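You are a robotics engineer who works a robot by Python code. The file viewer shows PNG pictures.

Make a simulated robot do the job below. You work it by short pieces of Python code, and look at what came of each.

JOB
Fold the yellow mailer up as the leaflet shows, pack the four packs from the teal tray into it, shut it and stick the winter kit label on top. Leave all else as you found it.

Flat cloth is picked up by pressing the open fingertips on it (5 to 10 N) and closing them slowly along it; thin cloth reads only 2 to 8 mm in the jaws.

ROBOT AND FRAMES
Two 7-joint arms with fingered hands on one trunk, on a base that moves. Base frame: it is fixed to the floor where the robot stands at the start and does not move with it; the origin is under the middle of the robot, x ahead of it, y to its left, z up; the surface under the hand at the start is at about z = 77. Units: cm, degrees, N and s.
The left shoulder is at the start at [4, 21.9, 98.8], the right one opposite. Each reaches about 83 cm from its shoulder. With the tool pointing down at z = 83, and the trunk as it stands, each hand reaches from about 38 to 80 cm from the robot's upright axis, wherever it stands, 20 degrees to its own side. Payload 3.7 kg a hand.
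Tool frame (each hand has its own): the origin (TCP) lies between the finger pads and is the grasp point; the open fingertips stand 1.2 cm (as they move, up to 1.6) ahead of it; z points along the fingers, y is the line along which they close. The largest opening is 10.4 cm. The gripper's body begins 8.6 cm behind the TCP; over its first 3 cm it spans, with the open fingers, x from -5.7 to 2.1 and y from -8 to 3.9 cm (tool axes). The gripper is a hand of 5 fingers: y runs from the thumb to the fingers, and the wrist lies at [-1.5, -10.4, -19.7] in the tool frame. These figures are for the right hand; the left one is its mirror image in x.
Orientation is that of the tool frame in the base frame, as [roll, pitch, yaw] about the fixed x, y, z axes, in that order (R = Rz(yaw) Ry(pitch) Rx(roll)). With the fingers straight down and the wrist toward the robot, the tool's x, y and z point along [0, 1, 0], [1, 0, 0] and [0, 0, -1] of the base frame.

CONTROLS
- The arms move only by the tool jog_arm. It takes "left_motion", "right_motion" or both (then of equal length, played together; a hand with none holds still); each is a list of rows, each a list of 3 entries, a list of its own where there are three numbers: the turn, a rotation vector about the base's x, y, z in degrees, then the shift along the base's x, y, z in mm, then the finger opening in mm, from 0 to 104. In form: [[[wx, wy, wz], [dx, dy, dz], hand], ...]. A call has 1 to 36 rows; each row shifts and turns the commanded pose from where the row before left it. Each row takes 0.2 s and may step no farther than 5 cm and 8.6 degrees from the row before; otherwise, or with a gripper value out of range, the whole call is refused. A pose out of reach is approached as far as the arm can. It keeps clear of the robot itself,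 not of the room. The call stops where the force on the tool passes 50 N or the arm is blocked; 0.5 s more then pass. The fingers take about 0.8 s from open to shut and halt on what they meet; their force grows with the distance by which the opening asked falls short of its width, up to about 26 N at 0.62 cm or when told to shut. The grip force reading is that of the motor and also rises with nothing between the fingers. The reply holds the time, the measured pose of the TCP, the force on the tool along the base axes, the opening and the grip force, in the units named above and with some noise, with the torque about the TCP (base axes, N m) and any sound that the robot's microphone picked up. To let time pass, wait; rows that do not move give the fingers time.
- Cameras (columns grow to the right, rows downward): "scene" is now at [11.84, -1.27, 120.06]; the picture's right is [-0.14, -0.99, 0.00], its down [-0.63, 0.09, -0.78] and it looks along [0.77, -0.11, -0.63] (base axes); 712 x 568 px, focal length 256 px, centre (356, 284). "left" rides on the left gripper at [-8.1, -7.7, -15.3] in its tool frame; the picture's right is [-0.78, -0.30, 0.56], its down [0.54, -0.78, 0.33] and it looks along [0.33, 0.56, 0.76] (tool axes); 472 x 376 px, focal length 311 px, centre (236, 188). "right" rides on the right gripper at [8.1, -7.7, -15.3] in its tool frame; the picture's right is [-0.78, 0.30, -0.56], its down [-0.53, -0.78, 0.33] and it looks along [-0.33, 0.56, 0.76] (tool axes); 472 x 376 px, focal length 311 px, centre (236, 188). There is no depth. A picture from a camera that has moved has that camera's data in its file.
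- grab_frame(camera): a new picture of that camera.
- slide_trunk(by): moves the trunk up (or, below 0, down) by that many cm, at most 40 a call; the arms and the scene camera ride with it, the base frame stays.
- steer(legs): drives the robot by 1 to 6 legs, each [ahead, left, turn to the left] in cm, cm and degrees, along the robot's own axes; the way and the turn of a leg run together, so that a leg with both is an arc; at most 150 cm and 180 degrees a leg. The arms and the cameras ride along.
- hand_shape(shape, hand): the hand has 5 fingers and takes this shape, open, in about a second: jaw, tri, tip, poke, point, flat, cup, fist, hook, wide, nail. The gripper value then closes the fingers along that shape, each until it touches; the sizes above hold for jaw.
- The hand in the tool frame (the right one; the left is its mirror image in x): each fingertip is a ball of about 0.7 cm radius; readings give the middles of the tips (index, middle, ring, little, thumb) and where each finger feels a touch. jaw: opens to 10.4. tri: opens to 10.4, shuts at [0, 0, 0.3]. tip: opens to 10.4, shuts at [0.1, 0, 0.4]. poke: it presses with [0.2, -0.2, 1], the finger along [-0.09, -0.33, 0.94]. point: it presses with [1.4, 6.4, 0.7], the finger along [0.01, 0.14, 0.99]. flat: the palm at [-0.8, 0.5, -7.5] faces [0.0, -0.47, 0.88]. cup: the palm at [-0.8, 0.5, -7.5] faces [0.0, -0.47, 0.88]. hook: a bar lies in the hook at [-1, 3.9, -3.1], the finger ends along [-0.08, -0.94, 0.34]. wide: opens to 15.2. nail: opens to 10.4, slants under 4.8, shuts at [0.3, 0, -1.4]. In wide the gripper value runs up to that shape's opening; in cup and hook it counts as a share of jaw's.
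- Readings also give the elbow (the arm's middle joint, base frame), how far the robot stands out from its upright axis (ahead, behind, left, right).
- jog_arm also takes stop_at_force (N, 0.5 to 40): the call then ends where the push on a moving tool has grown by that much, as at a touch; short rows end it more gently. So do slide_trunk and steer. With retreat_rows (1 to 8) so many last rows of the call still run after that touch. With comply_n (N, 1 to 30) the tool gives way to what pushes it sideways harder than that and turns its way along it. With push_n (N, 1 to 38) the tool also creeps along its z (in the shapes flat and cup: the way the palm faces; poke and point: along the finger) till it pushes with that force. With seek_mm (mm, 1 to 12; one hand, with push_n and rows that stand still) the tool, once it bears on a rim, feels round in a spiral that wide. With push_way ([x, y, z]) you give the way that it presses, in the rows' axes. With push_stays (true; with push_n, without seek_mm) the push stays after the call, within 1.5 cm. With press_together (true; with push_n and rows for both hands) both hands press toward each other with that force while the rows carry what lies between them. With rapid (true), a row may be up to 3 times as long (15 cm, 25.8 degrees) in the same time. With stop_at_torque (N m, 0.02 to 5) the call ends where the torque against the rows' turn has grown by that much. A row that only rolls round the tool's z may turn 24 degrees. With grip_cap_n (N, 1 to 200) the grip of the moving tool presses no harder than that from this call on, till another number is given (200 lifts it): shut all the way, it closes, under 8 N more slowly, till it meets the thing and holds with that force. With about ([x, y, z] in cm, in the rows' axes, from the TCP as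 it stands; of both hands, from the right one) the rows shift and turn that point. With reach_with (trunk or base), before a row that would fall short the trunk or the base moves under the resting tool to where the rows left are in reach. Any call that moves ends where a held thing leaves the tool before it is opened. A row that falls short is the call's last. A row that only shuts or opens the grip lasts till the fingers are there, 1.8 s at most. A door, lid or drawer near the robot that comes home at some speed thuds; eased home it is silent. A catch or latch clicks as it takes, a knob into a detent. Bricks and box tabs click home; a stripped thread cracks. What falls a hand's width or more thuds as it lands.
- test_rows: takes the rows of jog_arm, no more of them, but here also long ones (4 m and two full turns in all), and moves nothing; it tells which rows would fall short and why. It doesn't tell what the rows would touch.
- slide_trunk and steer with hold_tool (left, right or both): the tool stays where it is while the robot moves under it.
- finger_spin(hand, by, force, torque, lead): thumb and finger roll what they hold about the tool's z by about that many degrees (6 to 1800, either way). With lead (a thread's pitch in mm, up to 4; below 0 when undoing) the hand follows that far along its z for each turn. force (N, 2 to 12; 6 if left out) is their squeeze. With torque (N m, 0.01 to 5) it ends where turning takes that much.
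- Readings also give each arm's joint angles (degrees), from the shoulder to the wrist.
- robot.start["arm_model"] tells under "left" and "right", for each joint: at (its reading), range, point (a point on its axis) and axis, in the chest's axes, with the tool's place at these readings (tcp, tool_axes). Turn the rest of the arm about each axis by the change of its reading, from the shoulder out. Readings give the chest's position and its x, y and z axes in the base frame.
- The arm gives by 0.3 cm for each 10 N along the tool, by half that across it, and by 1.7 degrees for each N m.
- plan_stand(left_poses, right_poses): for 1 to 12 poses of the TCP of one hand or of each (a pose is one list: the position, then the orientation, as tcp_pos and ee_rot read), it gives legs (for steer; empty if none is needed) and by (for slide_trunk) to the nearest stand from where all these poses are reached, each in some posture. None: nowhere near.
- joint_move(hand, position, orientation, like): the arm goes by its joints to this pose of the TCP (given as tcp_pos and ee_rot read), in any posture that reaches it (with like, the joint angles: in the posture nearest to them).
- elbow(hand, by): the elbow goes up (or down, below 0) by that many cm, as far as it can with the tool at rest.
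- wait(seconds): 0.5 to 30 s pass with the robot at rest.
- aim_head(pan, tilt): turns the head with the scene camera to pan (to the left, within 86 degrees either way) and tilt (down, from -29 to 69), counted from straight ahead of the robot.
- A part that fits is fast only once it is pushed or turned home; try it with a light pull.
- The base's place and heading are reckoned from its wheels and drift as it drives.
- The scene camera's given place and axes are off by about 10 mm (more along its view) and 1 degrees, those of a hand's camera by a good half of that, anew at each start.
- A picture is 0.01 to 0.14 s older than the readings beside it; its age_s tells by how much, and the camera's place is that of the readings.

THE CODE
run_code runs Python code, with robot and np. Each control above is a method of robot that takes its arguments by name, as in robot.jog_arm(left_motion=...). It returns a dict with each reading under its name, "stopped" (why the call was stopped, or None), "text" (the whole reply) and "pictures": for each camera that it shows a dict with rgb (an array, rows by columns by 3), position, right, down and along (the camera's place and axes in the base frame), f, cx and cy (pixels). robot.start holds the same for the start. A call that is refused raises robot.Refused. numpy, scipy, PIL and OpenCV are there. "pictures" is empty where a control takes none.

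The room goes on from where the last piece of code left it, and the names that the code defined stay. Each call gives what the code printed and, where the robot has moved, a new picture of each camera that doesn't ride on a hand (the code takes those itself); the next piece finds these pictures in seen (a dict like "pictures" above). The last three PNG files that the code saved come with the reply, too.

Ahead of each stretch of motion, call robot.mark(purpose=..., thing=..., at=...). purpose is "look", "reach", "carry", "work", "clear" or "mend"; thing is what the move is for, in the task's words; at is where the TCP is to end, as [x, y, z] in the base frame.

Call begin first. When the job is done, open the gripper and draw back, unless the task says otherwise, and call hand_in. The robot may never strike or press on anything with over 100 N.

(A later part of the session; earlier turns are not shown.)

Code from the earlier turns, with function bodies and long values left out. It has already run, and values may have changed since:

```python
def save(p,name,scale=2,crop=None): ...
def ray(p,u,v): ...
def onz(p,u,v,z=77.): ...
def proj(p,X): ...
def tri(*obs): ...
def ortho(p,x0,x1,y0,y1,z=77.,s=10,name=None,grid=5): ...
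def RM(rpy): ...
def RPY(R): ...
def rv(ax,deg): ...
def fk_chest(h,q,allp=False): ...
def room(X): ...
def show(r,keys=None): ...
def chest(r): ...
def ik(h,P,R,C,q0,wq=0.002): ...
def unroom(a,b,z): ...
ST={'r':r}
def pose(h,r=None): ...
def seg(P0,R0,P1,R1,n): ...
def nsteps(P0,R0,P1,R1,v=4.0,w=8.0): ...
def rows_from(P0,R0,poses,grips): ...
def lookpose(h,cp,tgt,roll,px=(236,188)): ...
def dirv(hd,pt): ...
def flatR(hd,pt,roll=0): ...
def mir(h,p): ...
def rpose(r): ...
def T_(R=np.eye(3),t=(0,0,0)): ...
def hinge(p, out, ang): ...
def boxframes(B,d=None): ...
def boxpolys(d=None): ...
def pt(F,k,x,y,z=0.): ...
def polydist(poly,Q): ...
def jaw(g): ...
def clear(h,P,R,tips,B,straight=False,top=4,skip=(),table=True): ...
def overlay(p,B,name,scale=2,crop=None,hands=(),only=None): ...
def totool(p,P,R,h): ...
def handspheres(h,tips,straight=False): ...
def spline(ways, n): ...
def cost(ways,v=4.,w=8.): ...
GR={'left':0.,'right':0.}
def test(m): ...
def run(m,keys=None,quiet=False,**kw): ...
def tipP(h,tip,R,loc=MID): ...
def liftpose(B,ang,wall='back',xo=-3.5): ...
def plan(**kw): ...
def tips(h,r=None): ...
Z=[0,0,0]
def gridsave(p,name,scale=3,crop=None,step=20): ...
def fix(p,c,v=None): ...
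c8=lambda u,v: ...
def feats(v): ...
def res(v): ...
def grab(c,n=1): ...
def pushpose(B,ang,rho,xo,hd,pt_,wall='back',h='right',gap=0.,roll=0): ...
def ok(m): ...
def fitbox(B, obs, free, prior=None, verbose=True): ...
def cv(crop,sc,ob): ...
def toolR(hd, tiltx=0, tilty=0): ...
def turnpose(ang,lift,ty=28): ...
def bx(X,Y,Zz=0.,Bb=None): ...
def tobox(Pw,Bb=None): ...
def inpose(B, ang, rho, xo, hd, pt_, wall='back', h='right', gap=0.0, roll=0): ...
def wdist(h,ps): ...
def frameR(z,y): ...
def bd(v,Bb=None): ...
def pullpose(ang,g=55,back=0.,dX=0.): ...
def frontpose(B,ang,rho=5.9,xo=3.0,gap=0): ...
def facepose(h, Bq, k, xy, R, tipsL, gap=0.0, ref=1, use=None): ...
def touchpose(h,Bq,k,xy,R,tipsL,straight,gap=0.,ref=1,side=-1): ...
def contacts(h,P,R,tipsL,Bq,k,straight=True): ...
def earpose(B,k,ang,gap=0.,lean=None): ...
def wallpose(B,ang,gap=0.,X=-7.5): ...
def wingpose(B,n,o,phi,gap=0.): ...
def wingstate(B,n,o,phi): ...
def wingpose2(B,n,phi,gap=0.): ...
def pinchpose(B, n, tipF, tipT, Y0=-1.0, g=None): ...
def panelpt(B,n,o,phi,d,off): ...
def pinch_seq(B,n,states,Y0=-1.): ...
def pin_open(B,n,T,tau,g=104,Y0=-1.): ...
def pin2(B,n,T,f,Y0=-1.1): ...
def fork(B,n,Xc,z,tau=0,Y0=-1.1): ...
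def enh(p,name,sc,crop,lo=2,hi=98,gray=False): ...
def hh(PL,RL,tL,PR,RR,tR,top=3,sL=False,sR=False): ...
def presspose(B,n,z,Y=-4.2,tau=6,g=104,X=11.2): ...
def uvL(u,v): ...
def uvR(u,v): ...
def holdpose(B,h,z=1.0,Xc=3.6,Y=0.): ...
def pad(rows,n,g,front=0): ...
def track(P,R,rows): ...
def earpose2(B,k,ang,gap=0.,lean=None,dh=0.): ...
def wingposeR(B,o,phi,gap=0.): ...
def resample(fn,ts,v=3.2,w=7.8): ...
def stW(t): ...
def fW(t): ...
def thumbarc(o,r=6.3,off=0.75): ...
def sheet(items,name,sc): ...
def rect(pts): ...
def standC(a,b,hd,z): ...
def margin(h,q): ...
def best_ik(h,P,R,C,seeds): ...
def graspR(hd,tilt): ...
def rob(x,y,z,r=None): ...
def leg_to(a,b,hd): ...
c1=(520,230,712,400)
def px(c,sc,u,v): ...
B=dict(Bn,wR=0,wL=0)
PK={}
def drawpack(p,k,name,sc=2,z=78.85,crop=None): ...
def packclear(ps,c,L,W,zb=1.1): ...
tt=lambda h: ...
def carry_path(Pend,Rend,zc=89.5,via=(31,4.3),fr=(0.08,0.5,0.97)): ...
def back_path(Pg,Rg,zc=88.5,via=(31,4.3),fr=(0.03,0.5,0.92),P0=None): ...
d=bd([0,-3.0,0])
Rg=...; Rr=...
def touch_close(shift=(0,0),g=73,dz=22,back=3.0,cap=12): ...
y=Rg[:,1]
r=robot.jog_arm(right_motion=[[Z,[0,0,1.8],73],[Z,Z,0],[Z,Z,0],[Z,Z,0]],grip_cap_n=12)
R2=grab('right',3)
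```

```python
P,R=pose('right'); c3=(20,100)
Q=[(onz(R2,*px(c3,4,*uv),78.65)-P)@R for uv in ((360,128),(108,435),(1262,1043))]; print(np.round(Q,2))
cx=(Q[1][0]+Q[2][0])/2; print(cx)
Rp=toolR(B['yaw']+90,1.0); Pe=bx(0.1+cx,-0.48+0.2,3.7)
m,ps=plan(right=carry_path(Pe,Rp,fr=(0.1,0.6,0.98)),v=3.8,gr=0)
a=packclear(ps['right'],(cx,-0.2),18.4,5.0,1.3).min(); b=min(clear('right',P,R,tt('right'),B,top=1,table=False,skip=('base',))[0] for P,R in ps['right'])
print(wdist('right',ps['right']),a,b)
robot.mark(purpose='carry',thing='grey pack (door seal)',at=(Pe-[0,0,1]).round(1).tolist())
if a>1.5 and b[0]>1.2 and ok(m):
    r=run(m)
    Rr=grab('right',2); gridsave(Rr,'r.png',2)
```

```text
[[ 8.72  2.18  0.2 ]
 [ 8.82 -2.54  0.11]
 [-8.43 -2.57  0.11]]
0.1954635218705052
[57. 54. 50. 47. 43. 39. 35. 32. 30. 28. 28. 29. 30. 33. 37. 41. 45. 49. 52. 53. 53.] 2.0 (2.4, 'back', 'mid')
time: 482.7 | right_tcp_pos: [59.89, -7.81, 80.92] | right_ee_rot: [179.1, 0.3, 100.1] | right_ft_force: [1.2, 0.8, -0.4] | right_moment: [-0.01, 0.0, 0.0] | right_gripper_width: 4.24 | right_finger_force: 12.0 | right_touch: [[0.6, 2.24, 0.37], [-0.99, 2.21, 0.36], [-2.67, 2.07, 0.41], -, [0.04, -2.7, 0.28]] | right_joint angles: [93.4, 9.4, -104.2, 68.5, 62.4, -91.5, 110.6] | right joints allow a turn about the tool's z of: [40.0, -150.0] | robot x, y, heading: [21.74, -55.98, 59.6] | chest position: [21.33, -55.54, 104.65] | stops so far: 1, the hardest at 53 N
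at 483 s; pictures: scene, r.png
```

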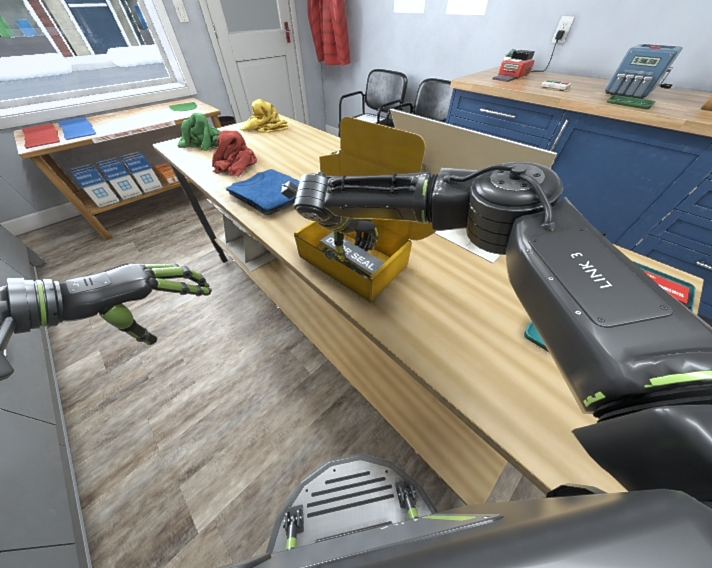

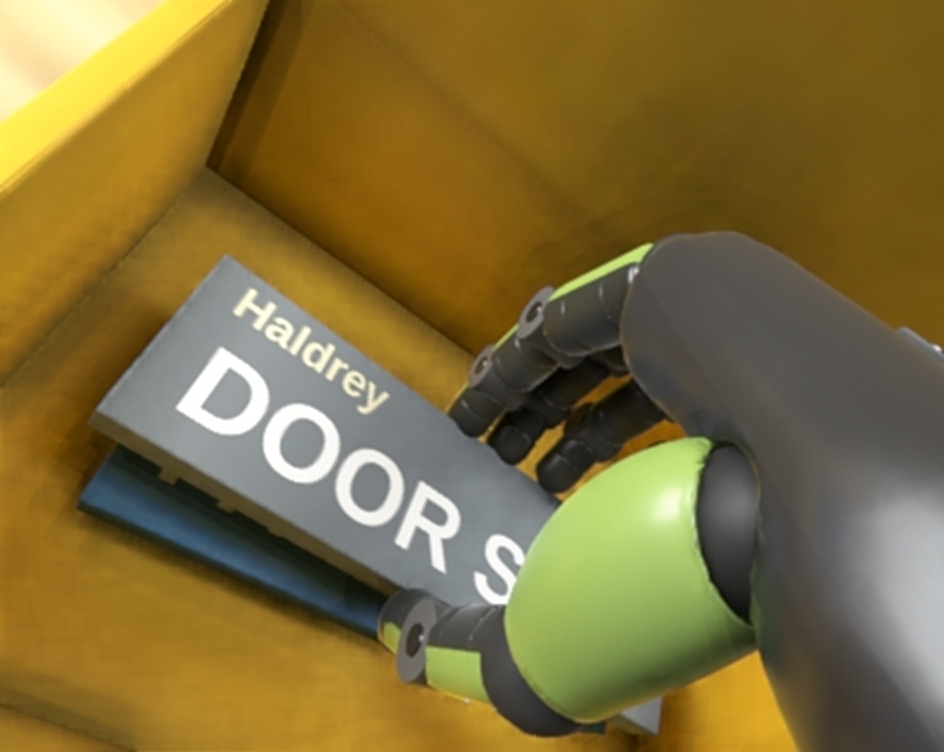

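```python
P,R=pose('right')
bl=tobox(onz(Rr,40,248.5,78.6)); gy=tobox(onz(Rr,48,205,P[2]-0.15)); print(bl,gy)
dY=(bl[1]+2.95)-(gy[1]+2.4); dY=float(np.clip(dY,-0.8,0.8)); print(dY)
def lower(dX=0,dY=0,n=6):
    d=bd([dX,dY,0])*10/2
    rows=[[Z,[d[0],d[1],-3.5],0]]*2+[[Z,[0,0,-3],0]]*(n-2)
    r=robot.jog_arm(right_motion=rows,stop_at_force=2.5); ST['r']=r
    print(r['stopped'] and r['stopped'][:90],tobox(pose('right')[0]).round(2),r['right_ft_force'],r['right_moment'],r['right_touch']); return r
r=lower(0,dY)
```

```text
[-7.95 -3.71  1.35] [-8.59 -2.53  3.52]
-0.6295629426014604
stopped in row 5 (right hand): the force on the tool changed by as much as was asked; the  [ 0.14 -1.04  2.72] [0.3, 0.0, 0.4] [-0.04, -0.02, 0.01] [[0.55, 2.19, 0.25], [-1.1, 2.15, 0.4], [-2.7, 2.25, 0.26], None, [-0.02, -2.8, 0.35]]
at 487 s; pictures: scene
```

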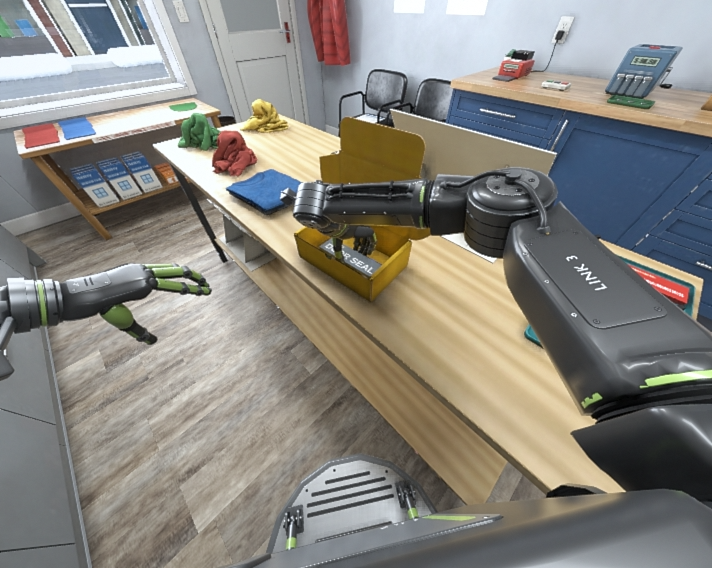

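```python
def release(g=73,dY=-0.2):
    d=bd([0,dY,0])*10
    r=robot.jog_arm(right_motion=[[Z,[0,0,-0.5],min(g,ST['r']['right_gripper_width']*10+10)],[Z,[d[0],d[1],0],g],[Z,Z,g]]); ST['r']=r; GR['right']=g
    print(r['right_gripper_width'],r.get('right_touch'),r['right_ft_force']); return r
robot.mark(purpose='clear',thing='grey pack (door seal)',at=bx(0,-1,7).round(1).tolist())
r=release(73,0)
Rr=grab('right',2); gridsave(Rr,'r0.png',2); Rst=Rr
if not any(r.get('right_touch') or []):
    Rg=toolR(6,0.8); Pg=np.r_[PK['red'][0],80.8]+0.6*Rg[:,0]-0.4*Rg[:,1]
    m,ps=plan(right=back_path(Pg,Rg,via=(31,2),zc=88.5),v=4.0,gr=73)
    b=min(clear('right',P,R,jaw(74),B,top=1,table=False,skip=('base',))[0] for P,R in ps['right']); print(wdist('right',ps['right']),b)
    robot.mark(purpose='reach',thing='red pack',at=[round(Pg[0],1),round(Pg[1],1),78.7])
    if b[0]>1 and ok(m): 
        r=run(m)
        Rr=grab('right',2); S1=grab('scene',2); drawpack(Rr,'red','r.png',3,z=78.62); drawpack(S1,'red','s.png',6,z=78.62,crop=c1)
```

```text
7.22 None [0.8, -0.2, -0.1]
[52. 50. 47. 43. 39. 36. 33. 30. 28. 27. 27. 28. 29. 32. 34. 38. 41. 44. 48. 51. 55. 56.] (2.0, 'front', 'th')
time: 494.7 | right_tcp_pos: [108.95, -61.11, 80.69] | right_ee_rot: [179.1, -0.2, 96.0] | right_ft_force: [-1.0, 0.0, 0.8] | right_moment: [-0.02, 0.01, 0.01] | right_gripper_width: 7.22 | right_finger_force: 0.2 | right_joint angles: [93.5, 85.4, -105.1, 54.2, 78.8, -46.3, 30.5] | right joints allow a turn about the tool's z of: [60.0, -40.0] | robot x, y, heading: [21.74, -55.98, 59.6] | chest position: [21.59, -55.8, 104.95] | stops so far: 1, the hardest at 53 N
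at 495 s; pictures: scene, r0.png, r.png, s.png
```

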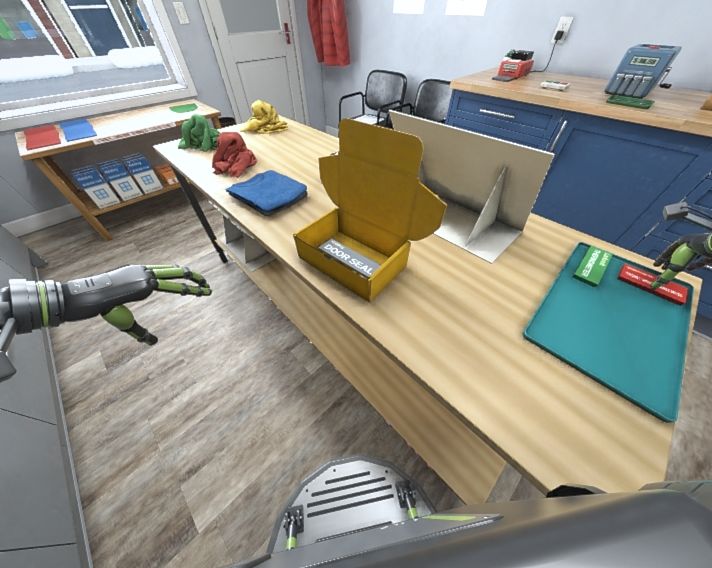

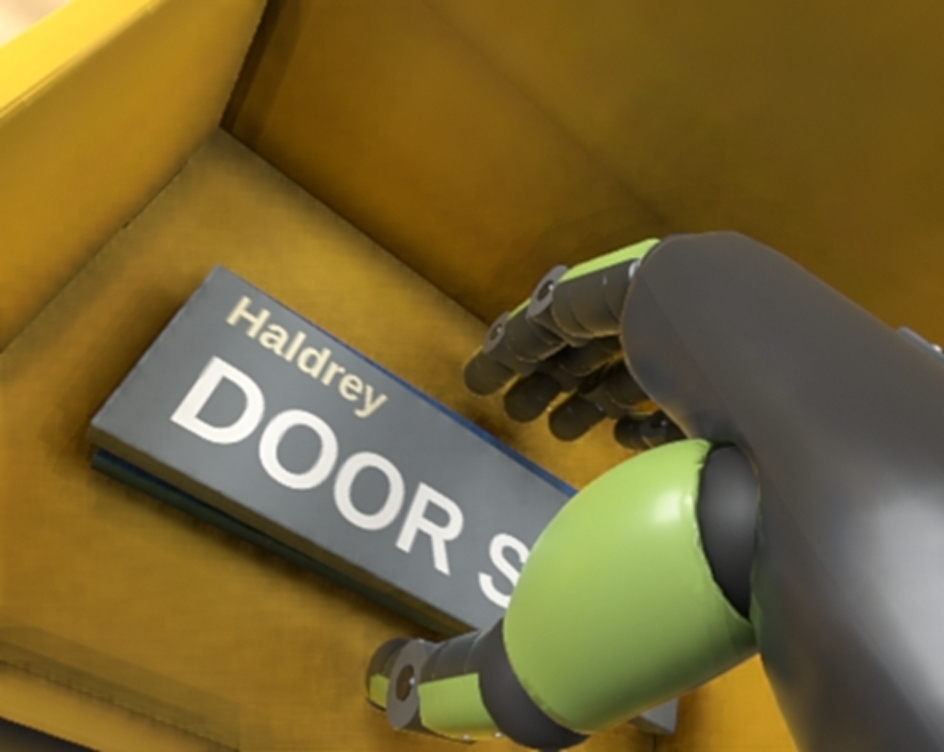

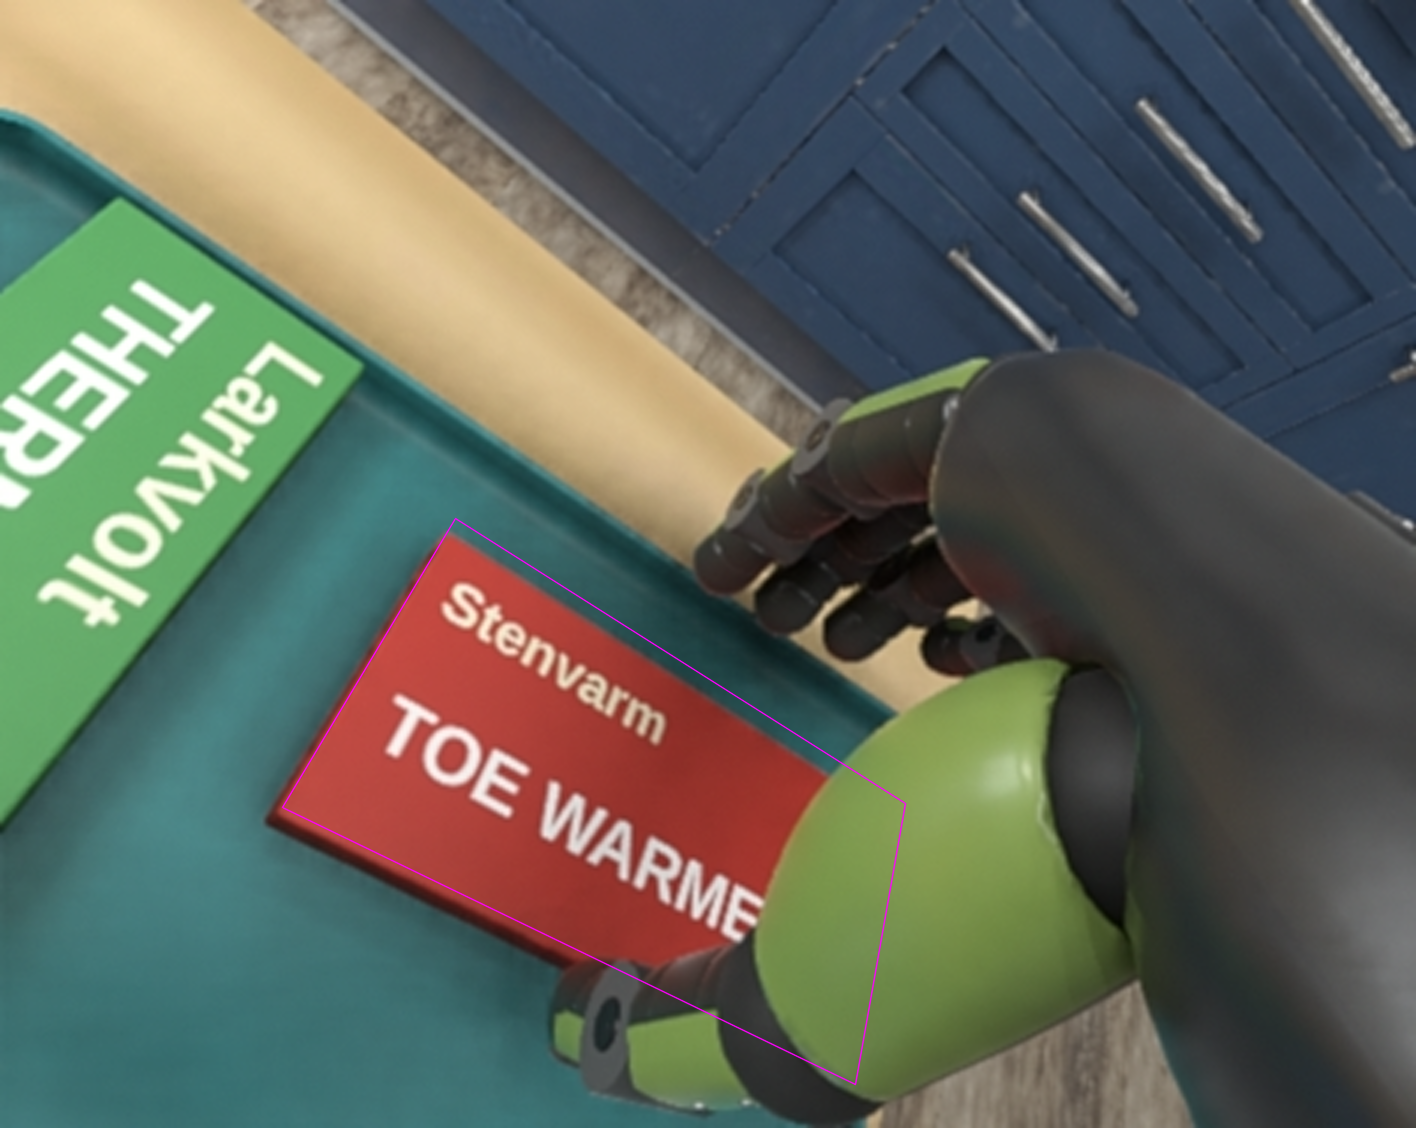

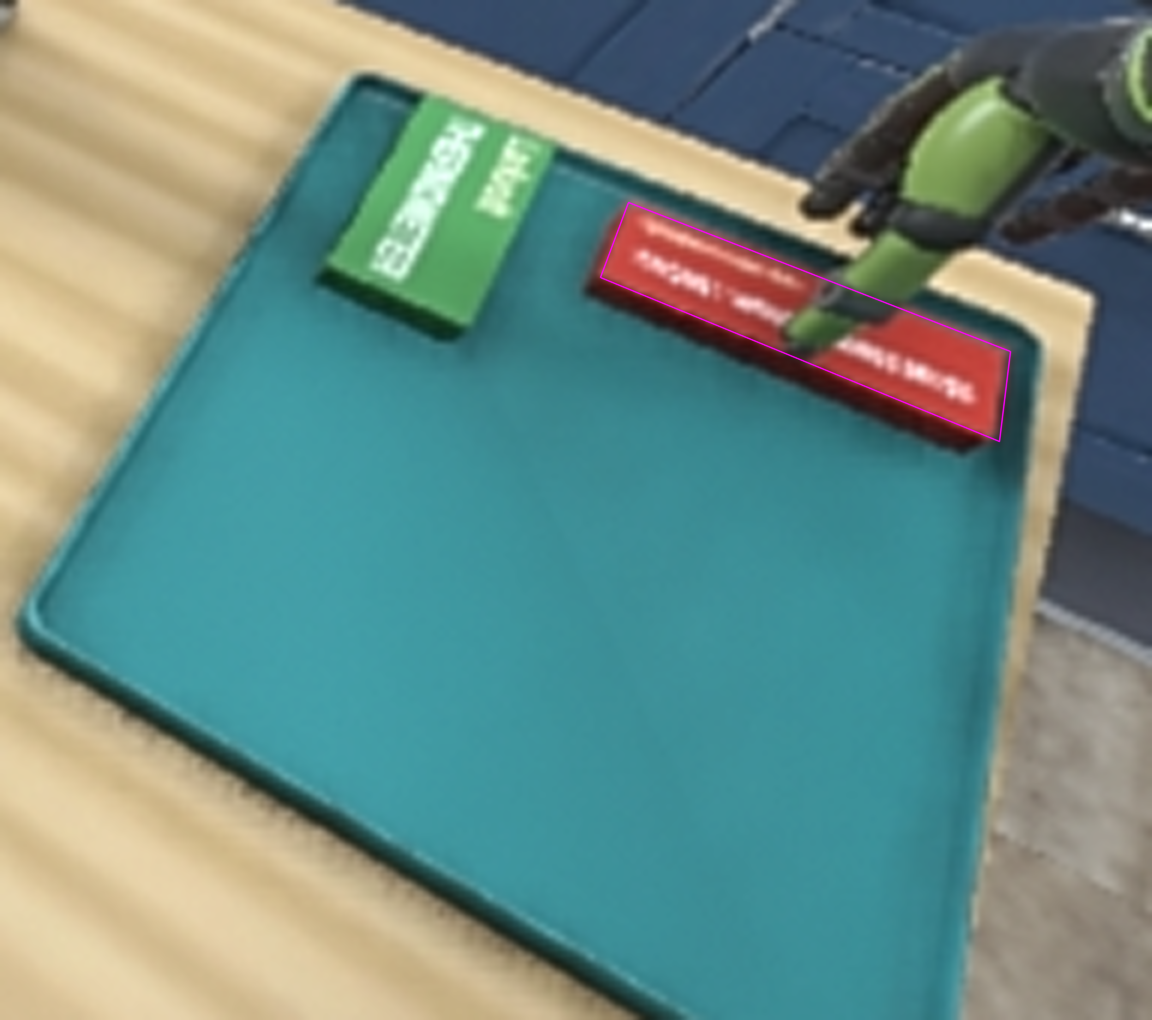

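```python
P,R=pose('right')
T=lambda u,v,z:((onz(Rr,u/3,v/3,z)-P)@R).round(2)
print('far edge',T(447,532,78.65),T(825,777,78.65),'near',T(275,812,78.65),T(570,957,78.65))
for z in (78.2,78.5,78.8): print('rim top',z,T(500,445,z),T(870,695,z))
print('rim foot',T(480,475,77.5),T(830,715,77.5))
print(ST['r']['right_fingertips'])
print('green',onz(Rr,120/3,198/3,78.65),onz(Rr,365/3,368/3,78.65),onz(Rr,1/3,820/3,78.65))
print(tri((Rr,120/3,198/3),(S1,*px(c1,6,422,93))),tri((Rr,365/3,368/3),(S1,*px(c1,6,556,146))))
gridsave(Rr,'r.png',6,(100,90,330,290))
```

```text
far edge [5.75 2.49 2.1 ] [-4.04  2.3   2.06] near [ 5.81 -3.33  2.01] [ 0.29 -3.38  1.99]
rim top 78.2 [5.68 5.22 2.59] [-5.1   5.2   2.55]
rim top 78.5 [5.71 5.   2.29] [-4.88  4.99  2.25]
rim top 78.8 [5.74 4.79 1.99] [-4.65  4.77  1.95]
rim foot [5.65 4.76 3.28] [-4.58  4.51  3.25]
[[0.63, 4.3, 0.41], [-1.13, 4.27, 0.41], [-2.7, 4.42, 0.03], [-4.25, 4.61, -1.33], [-0.1, -4.58, 0.28]]
green [112.27 -47.15  78.65] [112.67 -52.01  78.65] [103.17 -52.84  78.65]
(array([112.43, -46.92,  78.6 ]), [0.19, 0.19]) (array([112.56, -51.97,  78.85]), [0.08, 0.08])
at 495 s; pictures: r.png
```

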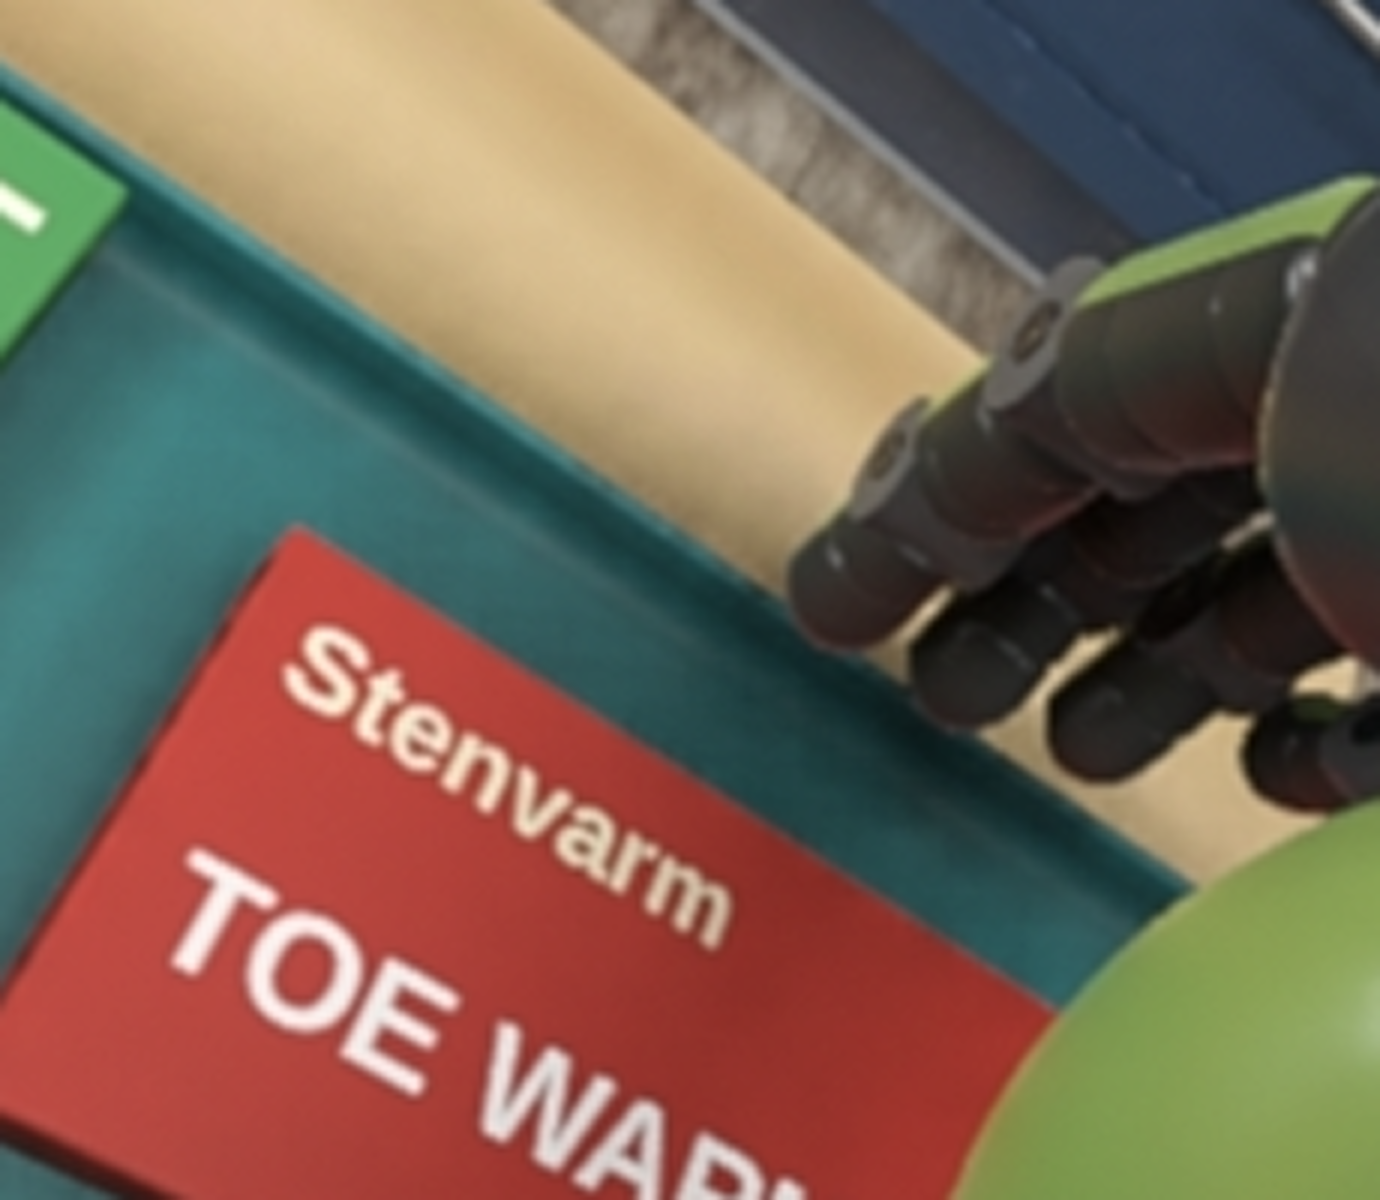

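```python
def down_close(shift,g,zt=78.75,cap=12):
    P,R=pose('right'); s=np.array(shift)*10; dz=(zt-P[2])*10
    rows=[[Z,[s[0],s[1],-3],g]]+[[Z,[0,0,(dz+3)/4],g]]*4
    r=robot.jog_arm(right_motion=rows,stop_at_force=3); ST['r']=r
    print(r['stopped'] and r['stopped'][:90],r['right_tcp_pos'],r['right_ft_force'],r.get('right_touch'))
    if r['right_tcp_pos'][2]>zt+0.3 and r['stopped']: return r
    up=(zt-r['right_tcp_pos'][2])*10+(1.2 if any(r.get('right_touch') or []) else 0)
    rows=([[Z,[0,0,up],g]] if abs(up)>0.8 else [])+[[Z,Z,0]]*3
    r=robot.jog_arm(right_motion=rows,grip_cap_n=cap); ST['r']=r; GR['right']=0; show(r,['right']); print(r['right_fingertips']); return r
r=down_close(-0.8*R[:2,1],73)
R2=grab('right',3); gridsave(R2,'r.png',4,(20,100,340,376))
```

```text
None [107.66, -60.96, 78.78] [0.3, 0.2, -0.4] None
time: 500.5 | right_tcp_pos: [107.7, -60.99, 78.82] | right_ee_rot: [179.1, -0.2, 96.0] | right_ft_force: [-0.1, -0.1, 0.7] | right_mean force: [0.12, -0.07, -0.04] | right_moment: [0.02, 0.04, -0.03] | right_gripper_width: 5.36 | right_finger_force: 12.3 | right_touch: [[0.57, 2.9, 0.43], [-1.07, 2.9, 0.38], [-2.8, 2.92, 0.16], -, [0.13, -3.07, 0.28]] | right_joint angles: [91.4, 87.4, -106.0, 59.0, 76.5, -44.1, 35.4] | right joints allow a turn about the tool's z of: [70.0, -40.0] | robot x, y, heading: [21.74, -55.98, 59.6] | chest position: [21.57, -55.81, 104.95] | stops so far: 1, the hardest at 53 N
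[[0.62, 3.28, 0.32], [-1.11, 3.42, 0.41], [-2.73, 3.43, 0.07], [-4.24, 3.0, -1.2], [0.14, -3.62, 0.3]]
at 501 s; pictures: scene, r.png
```

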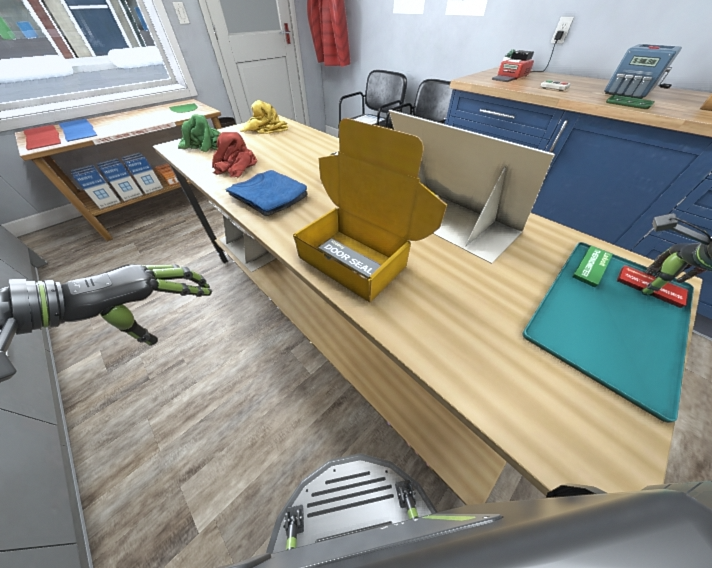

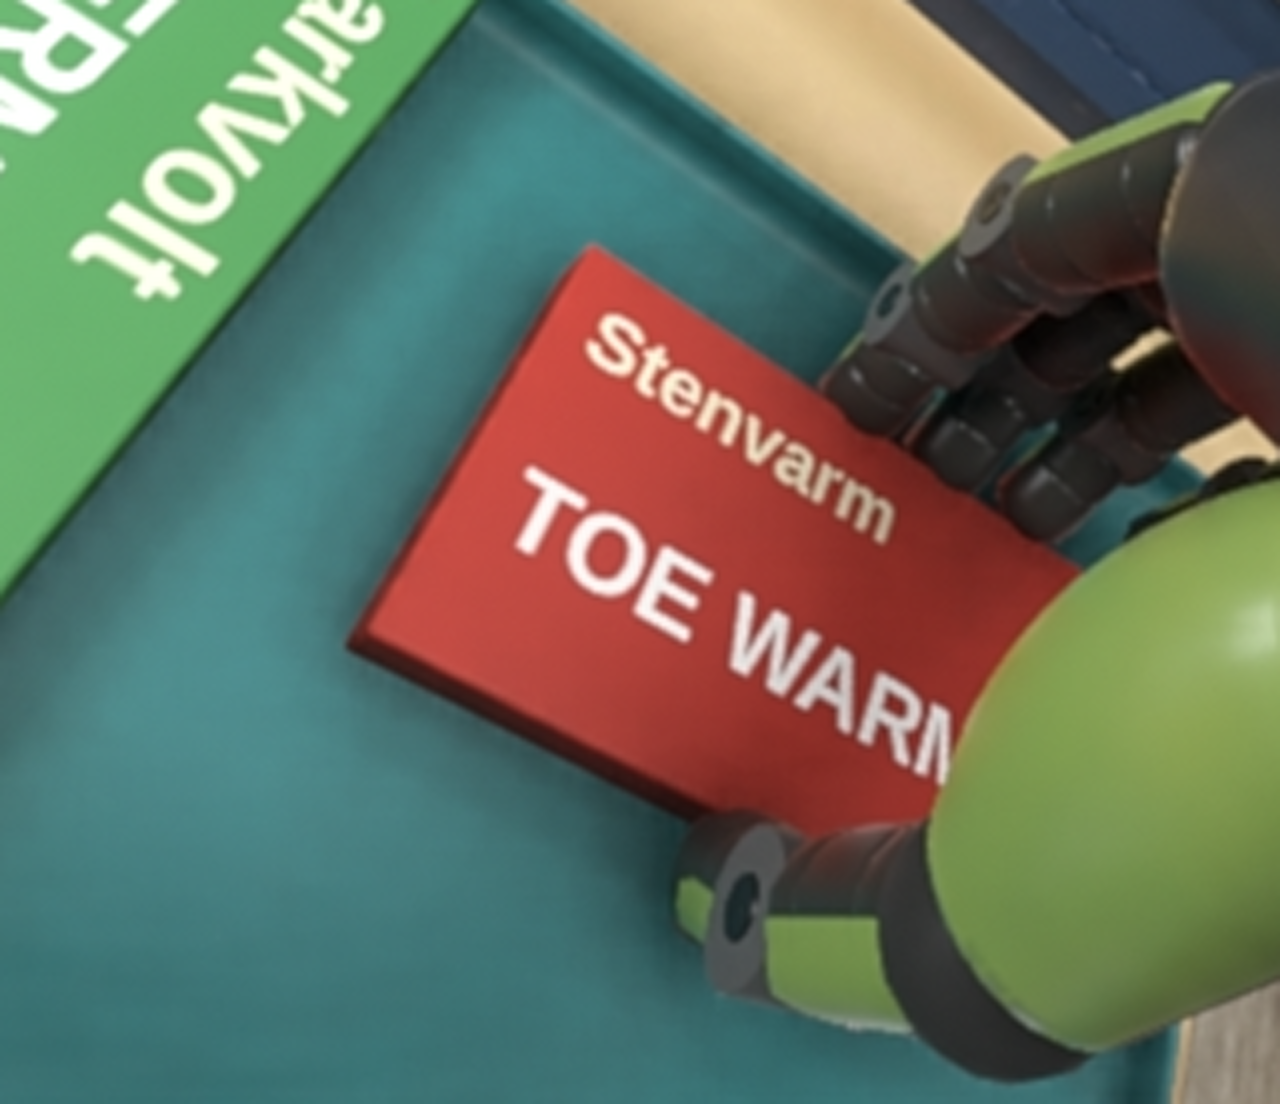

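```python
Rp=toolR(B['yaw']+90,1.0); Pe=bx(-0.3,-0.9,4.8)
m,ps=plan(right=carry_path(Pe,Rp,via=(31,2)),v=3.8,gr=0)
a=packclear(ps['right'],(-0.3,-0.1),12.3,6.0,1.3).min(); b=min(clear('right',P,R,tt('right'),B,top=1,table=False,skip=('base',))[0] for P,R in ps['right'])
print(wdist('right',ps['right']),a,b)
robot.mark(purpose='carry',thing='red pack (toe warmer)',at=(Pe-[0,0,1]).round(1).tolist())
if a>1.5 and b[0]>1.0 and ok(m):
    r=run(m)
    Rr=grab('right',2); gridsave(Rr,'r.png',2); print(tobox(pose('right')[0]))
```

```text
[55. 53. 49. 46. 43. 40. 37. 34. 31. 29. 28. 27. 27. 28. 29. 32. 34. 38. 41. 45. 49. 52. 53. 53.] 2.7 (2.6, 'front', 'th')
time: 506.9 | right_tcp_pos: [59.48, -7.7, 82.21] | right_ee_rot: [179.2, -0.1, 100.2] | right_ft_force: [-0.3, 0.6, -0.1] | right_moment: [0.03, 0.02, 0.0] | right_gripper_width: 5.35 | right_finger_force: 11.9 | right_touch: [[0.64, 2.92, 0.37], [-1.13, 2.84, 0.41], [-2.8, 2.92, 0.39], -, [0.02, -3.12, 0.32]] | right_joint angles: [96.1, 8.9, -106.5, 69.0, 65.6, -90.5, 111.4] | right joints allow a turn about the tool's z of: [40.0, -150.0] | robot x, y, heading: [21.74, -55.98, 59.6] | chest position: [21.38, -55.54, 104.92] | stops so far: 1, the hardest at 53 N
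[-0.22 -0.65  4.96]
at 507 s; pictures: scene, r.png
```

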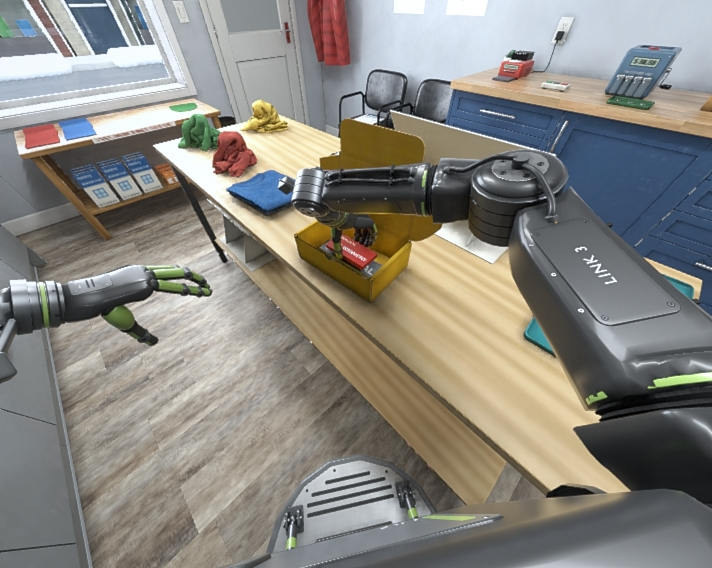

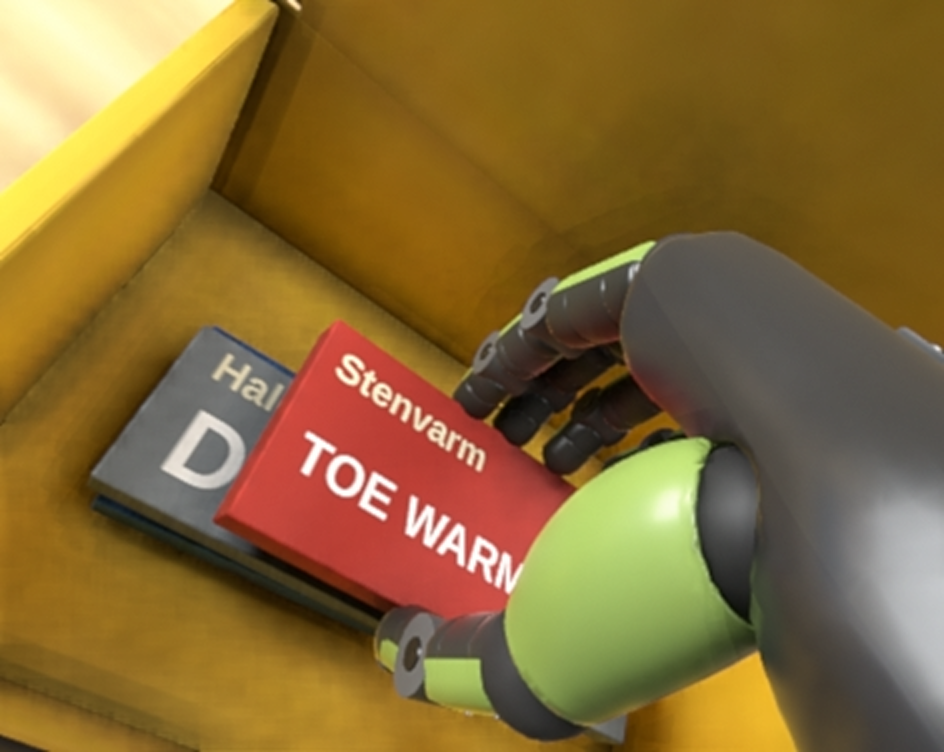

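```python
r=lower(0,-0.3)
robot.mark(purpose='clear',thing='red pack (toe warmer)',at=bx(0,-1,8).round(1).tolist())
r=release(73,0)
Rr=grab('right',2); gridsave(Rr,'r0.png',2)
PK['green']=(np.array([104.97,-50.17]),4.9,15.1,4.95)
for tilt,off in ((0,1.0),(4,1.0),(6,1.0),(6,1.5),(8,1.5),(10,1.5)):
    Rg=toolR(94.9,0.5,-tilt); Pg=np.r_[PK['green'][0],78.7]+off*dirv(184.9,0)-0.8*dirv(94.9,0)
    m,ps=plan(right=back_path(Pg,Rg,via=(31,3),zc=88.5),v=4.0,gr=70)
    print(tilt,off,wdist('right',ps['right'])[-3:],ok(m))
```

```text
stopped in row 5 (right hand): the force on the tool changed by as much as was asked; the  [-0.17 -1.16  3.99] [0.0, 1.0, 0.2] [-0.07, -0.07, 0.02] [[0.6, 2.9, 0.44], [-1.07, 2.89, 0.37], [-2.73, 2.86, 0.25], None, [-0.15, -3.08, 0.28]]
7.47 None [0.3, 0.1, 0.7]
NOT IN REACH right hand would fall short: row 20, 21 (row 20: the arm is stretched; short by 2.2 cm and 1.0 degrees; no clear posture reaches the last pose from here; it does with the base 0.0 cm ahead and -10.0 to the left; it does with the tool turned by [3.0, -30.0, 0.0] degrees about the base axes; with reach_with the robot looks for a place from which the rows are in reach)
right fingertips at the last po
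0 1.0 [60. 63. 65.] False
NOT IN REACH right hand would fall short: row 20, 21 (row 20: the arm is stretched; short by 0.8 cm and 1.0 degrees; no clear posture reaches the last pose from here; it does with the base 0.0 cm ahead and -10.0 to the left; it does with the tool turned by [3.0, -30.0, 0.0] degrees about the base axes; with reach_with the robot looks for a place from which the rows are in reach)
right fingertips at the last po
4 1.0 [58. 62. 63.] False
NOT IN REACH right hand would fall short: row 21 (row 21: the arm is stretched; short by 2.9 cm and 1.0 degrees; no clear posture reaches the last pose from here; it does with the base 0.0 cm ahead and -10.0 to the left; it does with the tool turned by [3.0, -30.0, 0.0] degrees about the base axes; with reach_with the robot looks for a place from which the rows are in reach)
right fingertips at the last pose, 
6 1.0 [58. 61. 62.] False
NOT IN REACH right hand would fall short: row 21 (row 21: joint 4 at its end (1 is at the shoulder); short by 1.5 cm and 1.0 degrees; no clear posture reaches the last pose from here; it does with the base 0.0 cm ahead and -10.0 to the left; it does with the tool turned by [1.0, -15.0, 0.0] degrees about the base axes; with reach_with the robot looks for a place from which the rows are in reach)
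right fingerti
6 1.5 [57. 61. 62.] False
8 1.5 [56. 60. 61.] True
10 1.5 [56. 60. 61.] True
at 514 s; pictures: scene, r0.png
```

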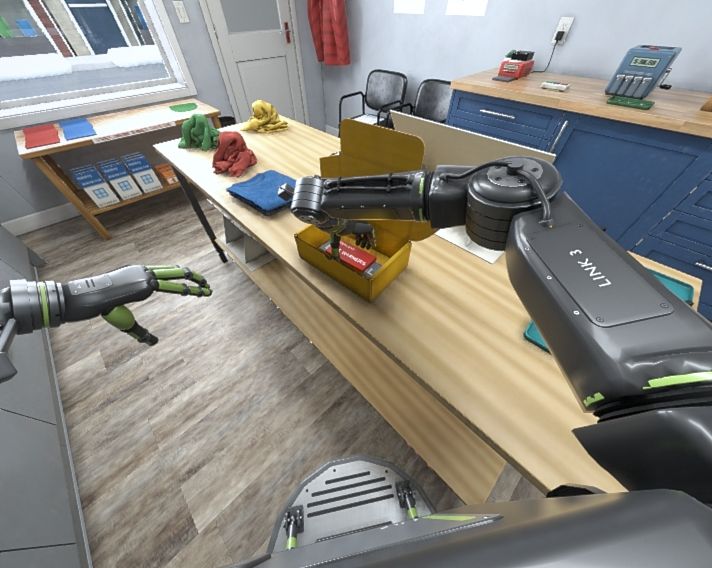

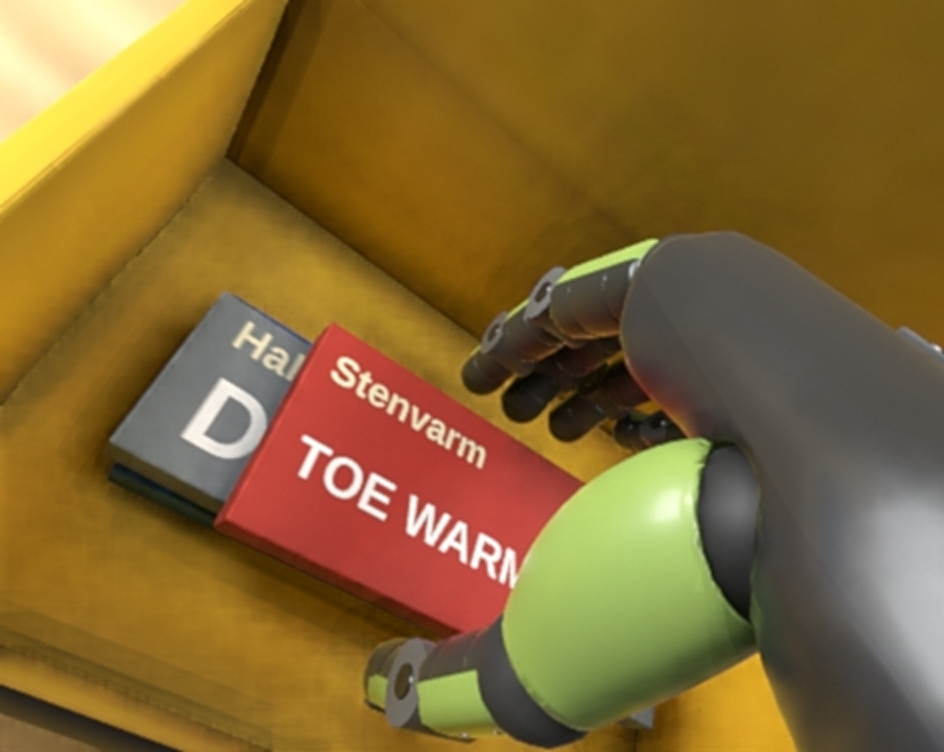

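```python
Rg=toolR(94.9,0.5,-9); Pg=np.r_[PK['green'][0],80.8]+2.0*dirv(184.9,0)-0.6*dirv(94.9,0)
m,ps=plan(right=back_path(Pg,Rg,via=(31,3.5),zc=88.5,fr=(0.03,0.55,0.95)),v=4.0,gr=[73,73,70,68,68])
b=min(clear('right',P,R,jaw(74),B,top=1,table=False,skip=('base',))[0] for P,R in ps['right']); print(wdist('right',ps['right']),b)
robot.mark(purpose='reach',thing='green pack (thermometer)',at=[round(Pg[0],1),round(Pg[1],1),78.7])
if b[0]>1 and ok(m): 
    r=run(m)
    Rr=grab('right',2); S1=grab('scene',2); drawpack(Rr,'green','r.png',3,z=78.62); gridsave(S1,'s.png',3,(200,140,712,420))
```

```text
[52. 49. 46. 42. 38. 35. 31. 28. 27. 26. 27. 28. 31. 34. 38. 42. 47. 51. 55. 59. 60.] (1.9, 'front', 'thtip')
time: 519.3 | right_tcp_pos: [102.87, -50.55, 80.9] | right_ee_rot: [179.5, 9.2, -175.3] | right_ft_force: [0.8, 0.2, 0.1] | right_moment: [0.03, -0.01, -0.02] | right_gripper_width: 6.66 | right_finger_force: 0.1 | right_joint angles: [90.3, 71.5, -109.1, 30.3, 144.3, -67.7, -91.4] | right joints allow a turn about the tool's z of: [40.0, 0.0] | robot x, y, heading: [21.74, -55.98, 59.6] | chest position: [21.47, -55.81, 105.33] | stops so far: 1, the hardest at 53 N
at 520 s; pictures: scene, r.png, s.png
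```

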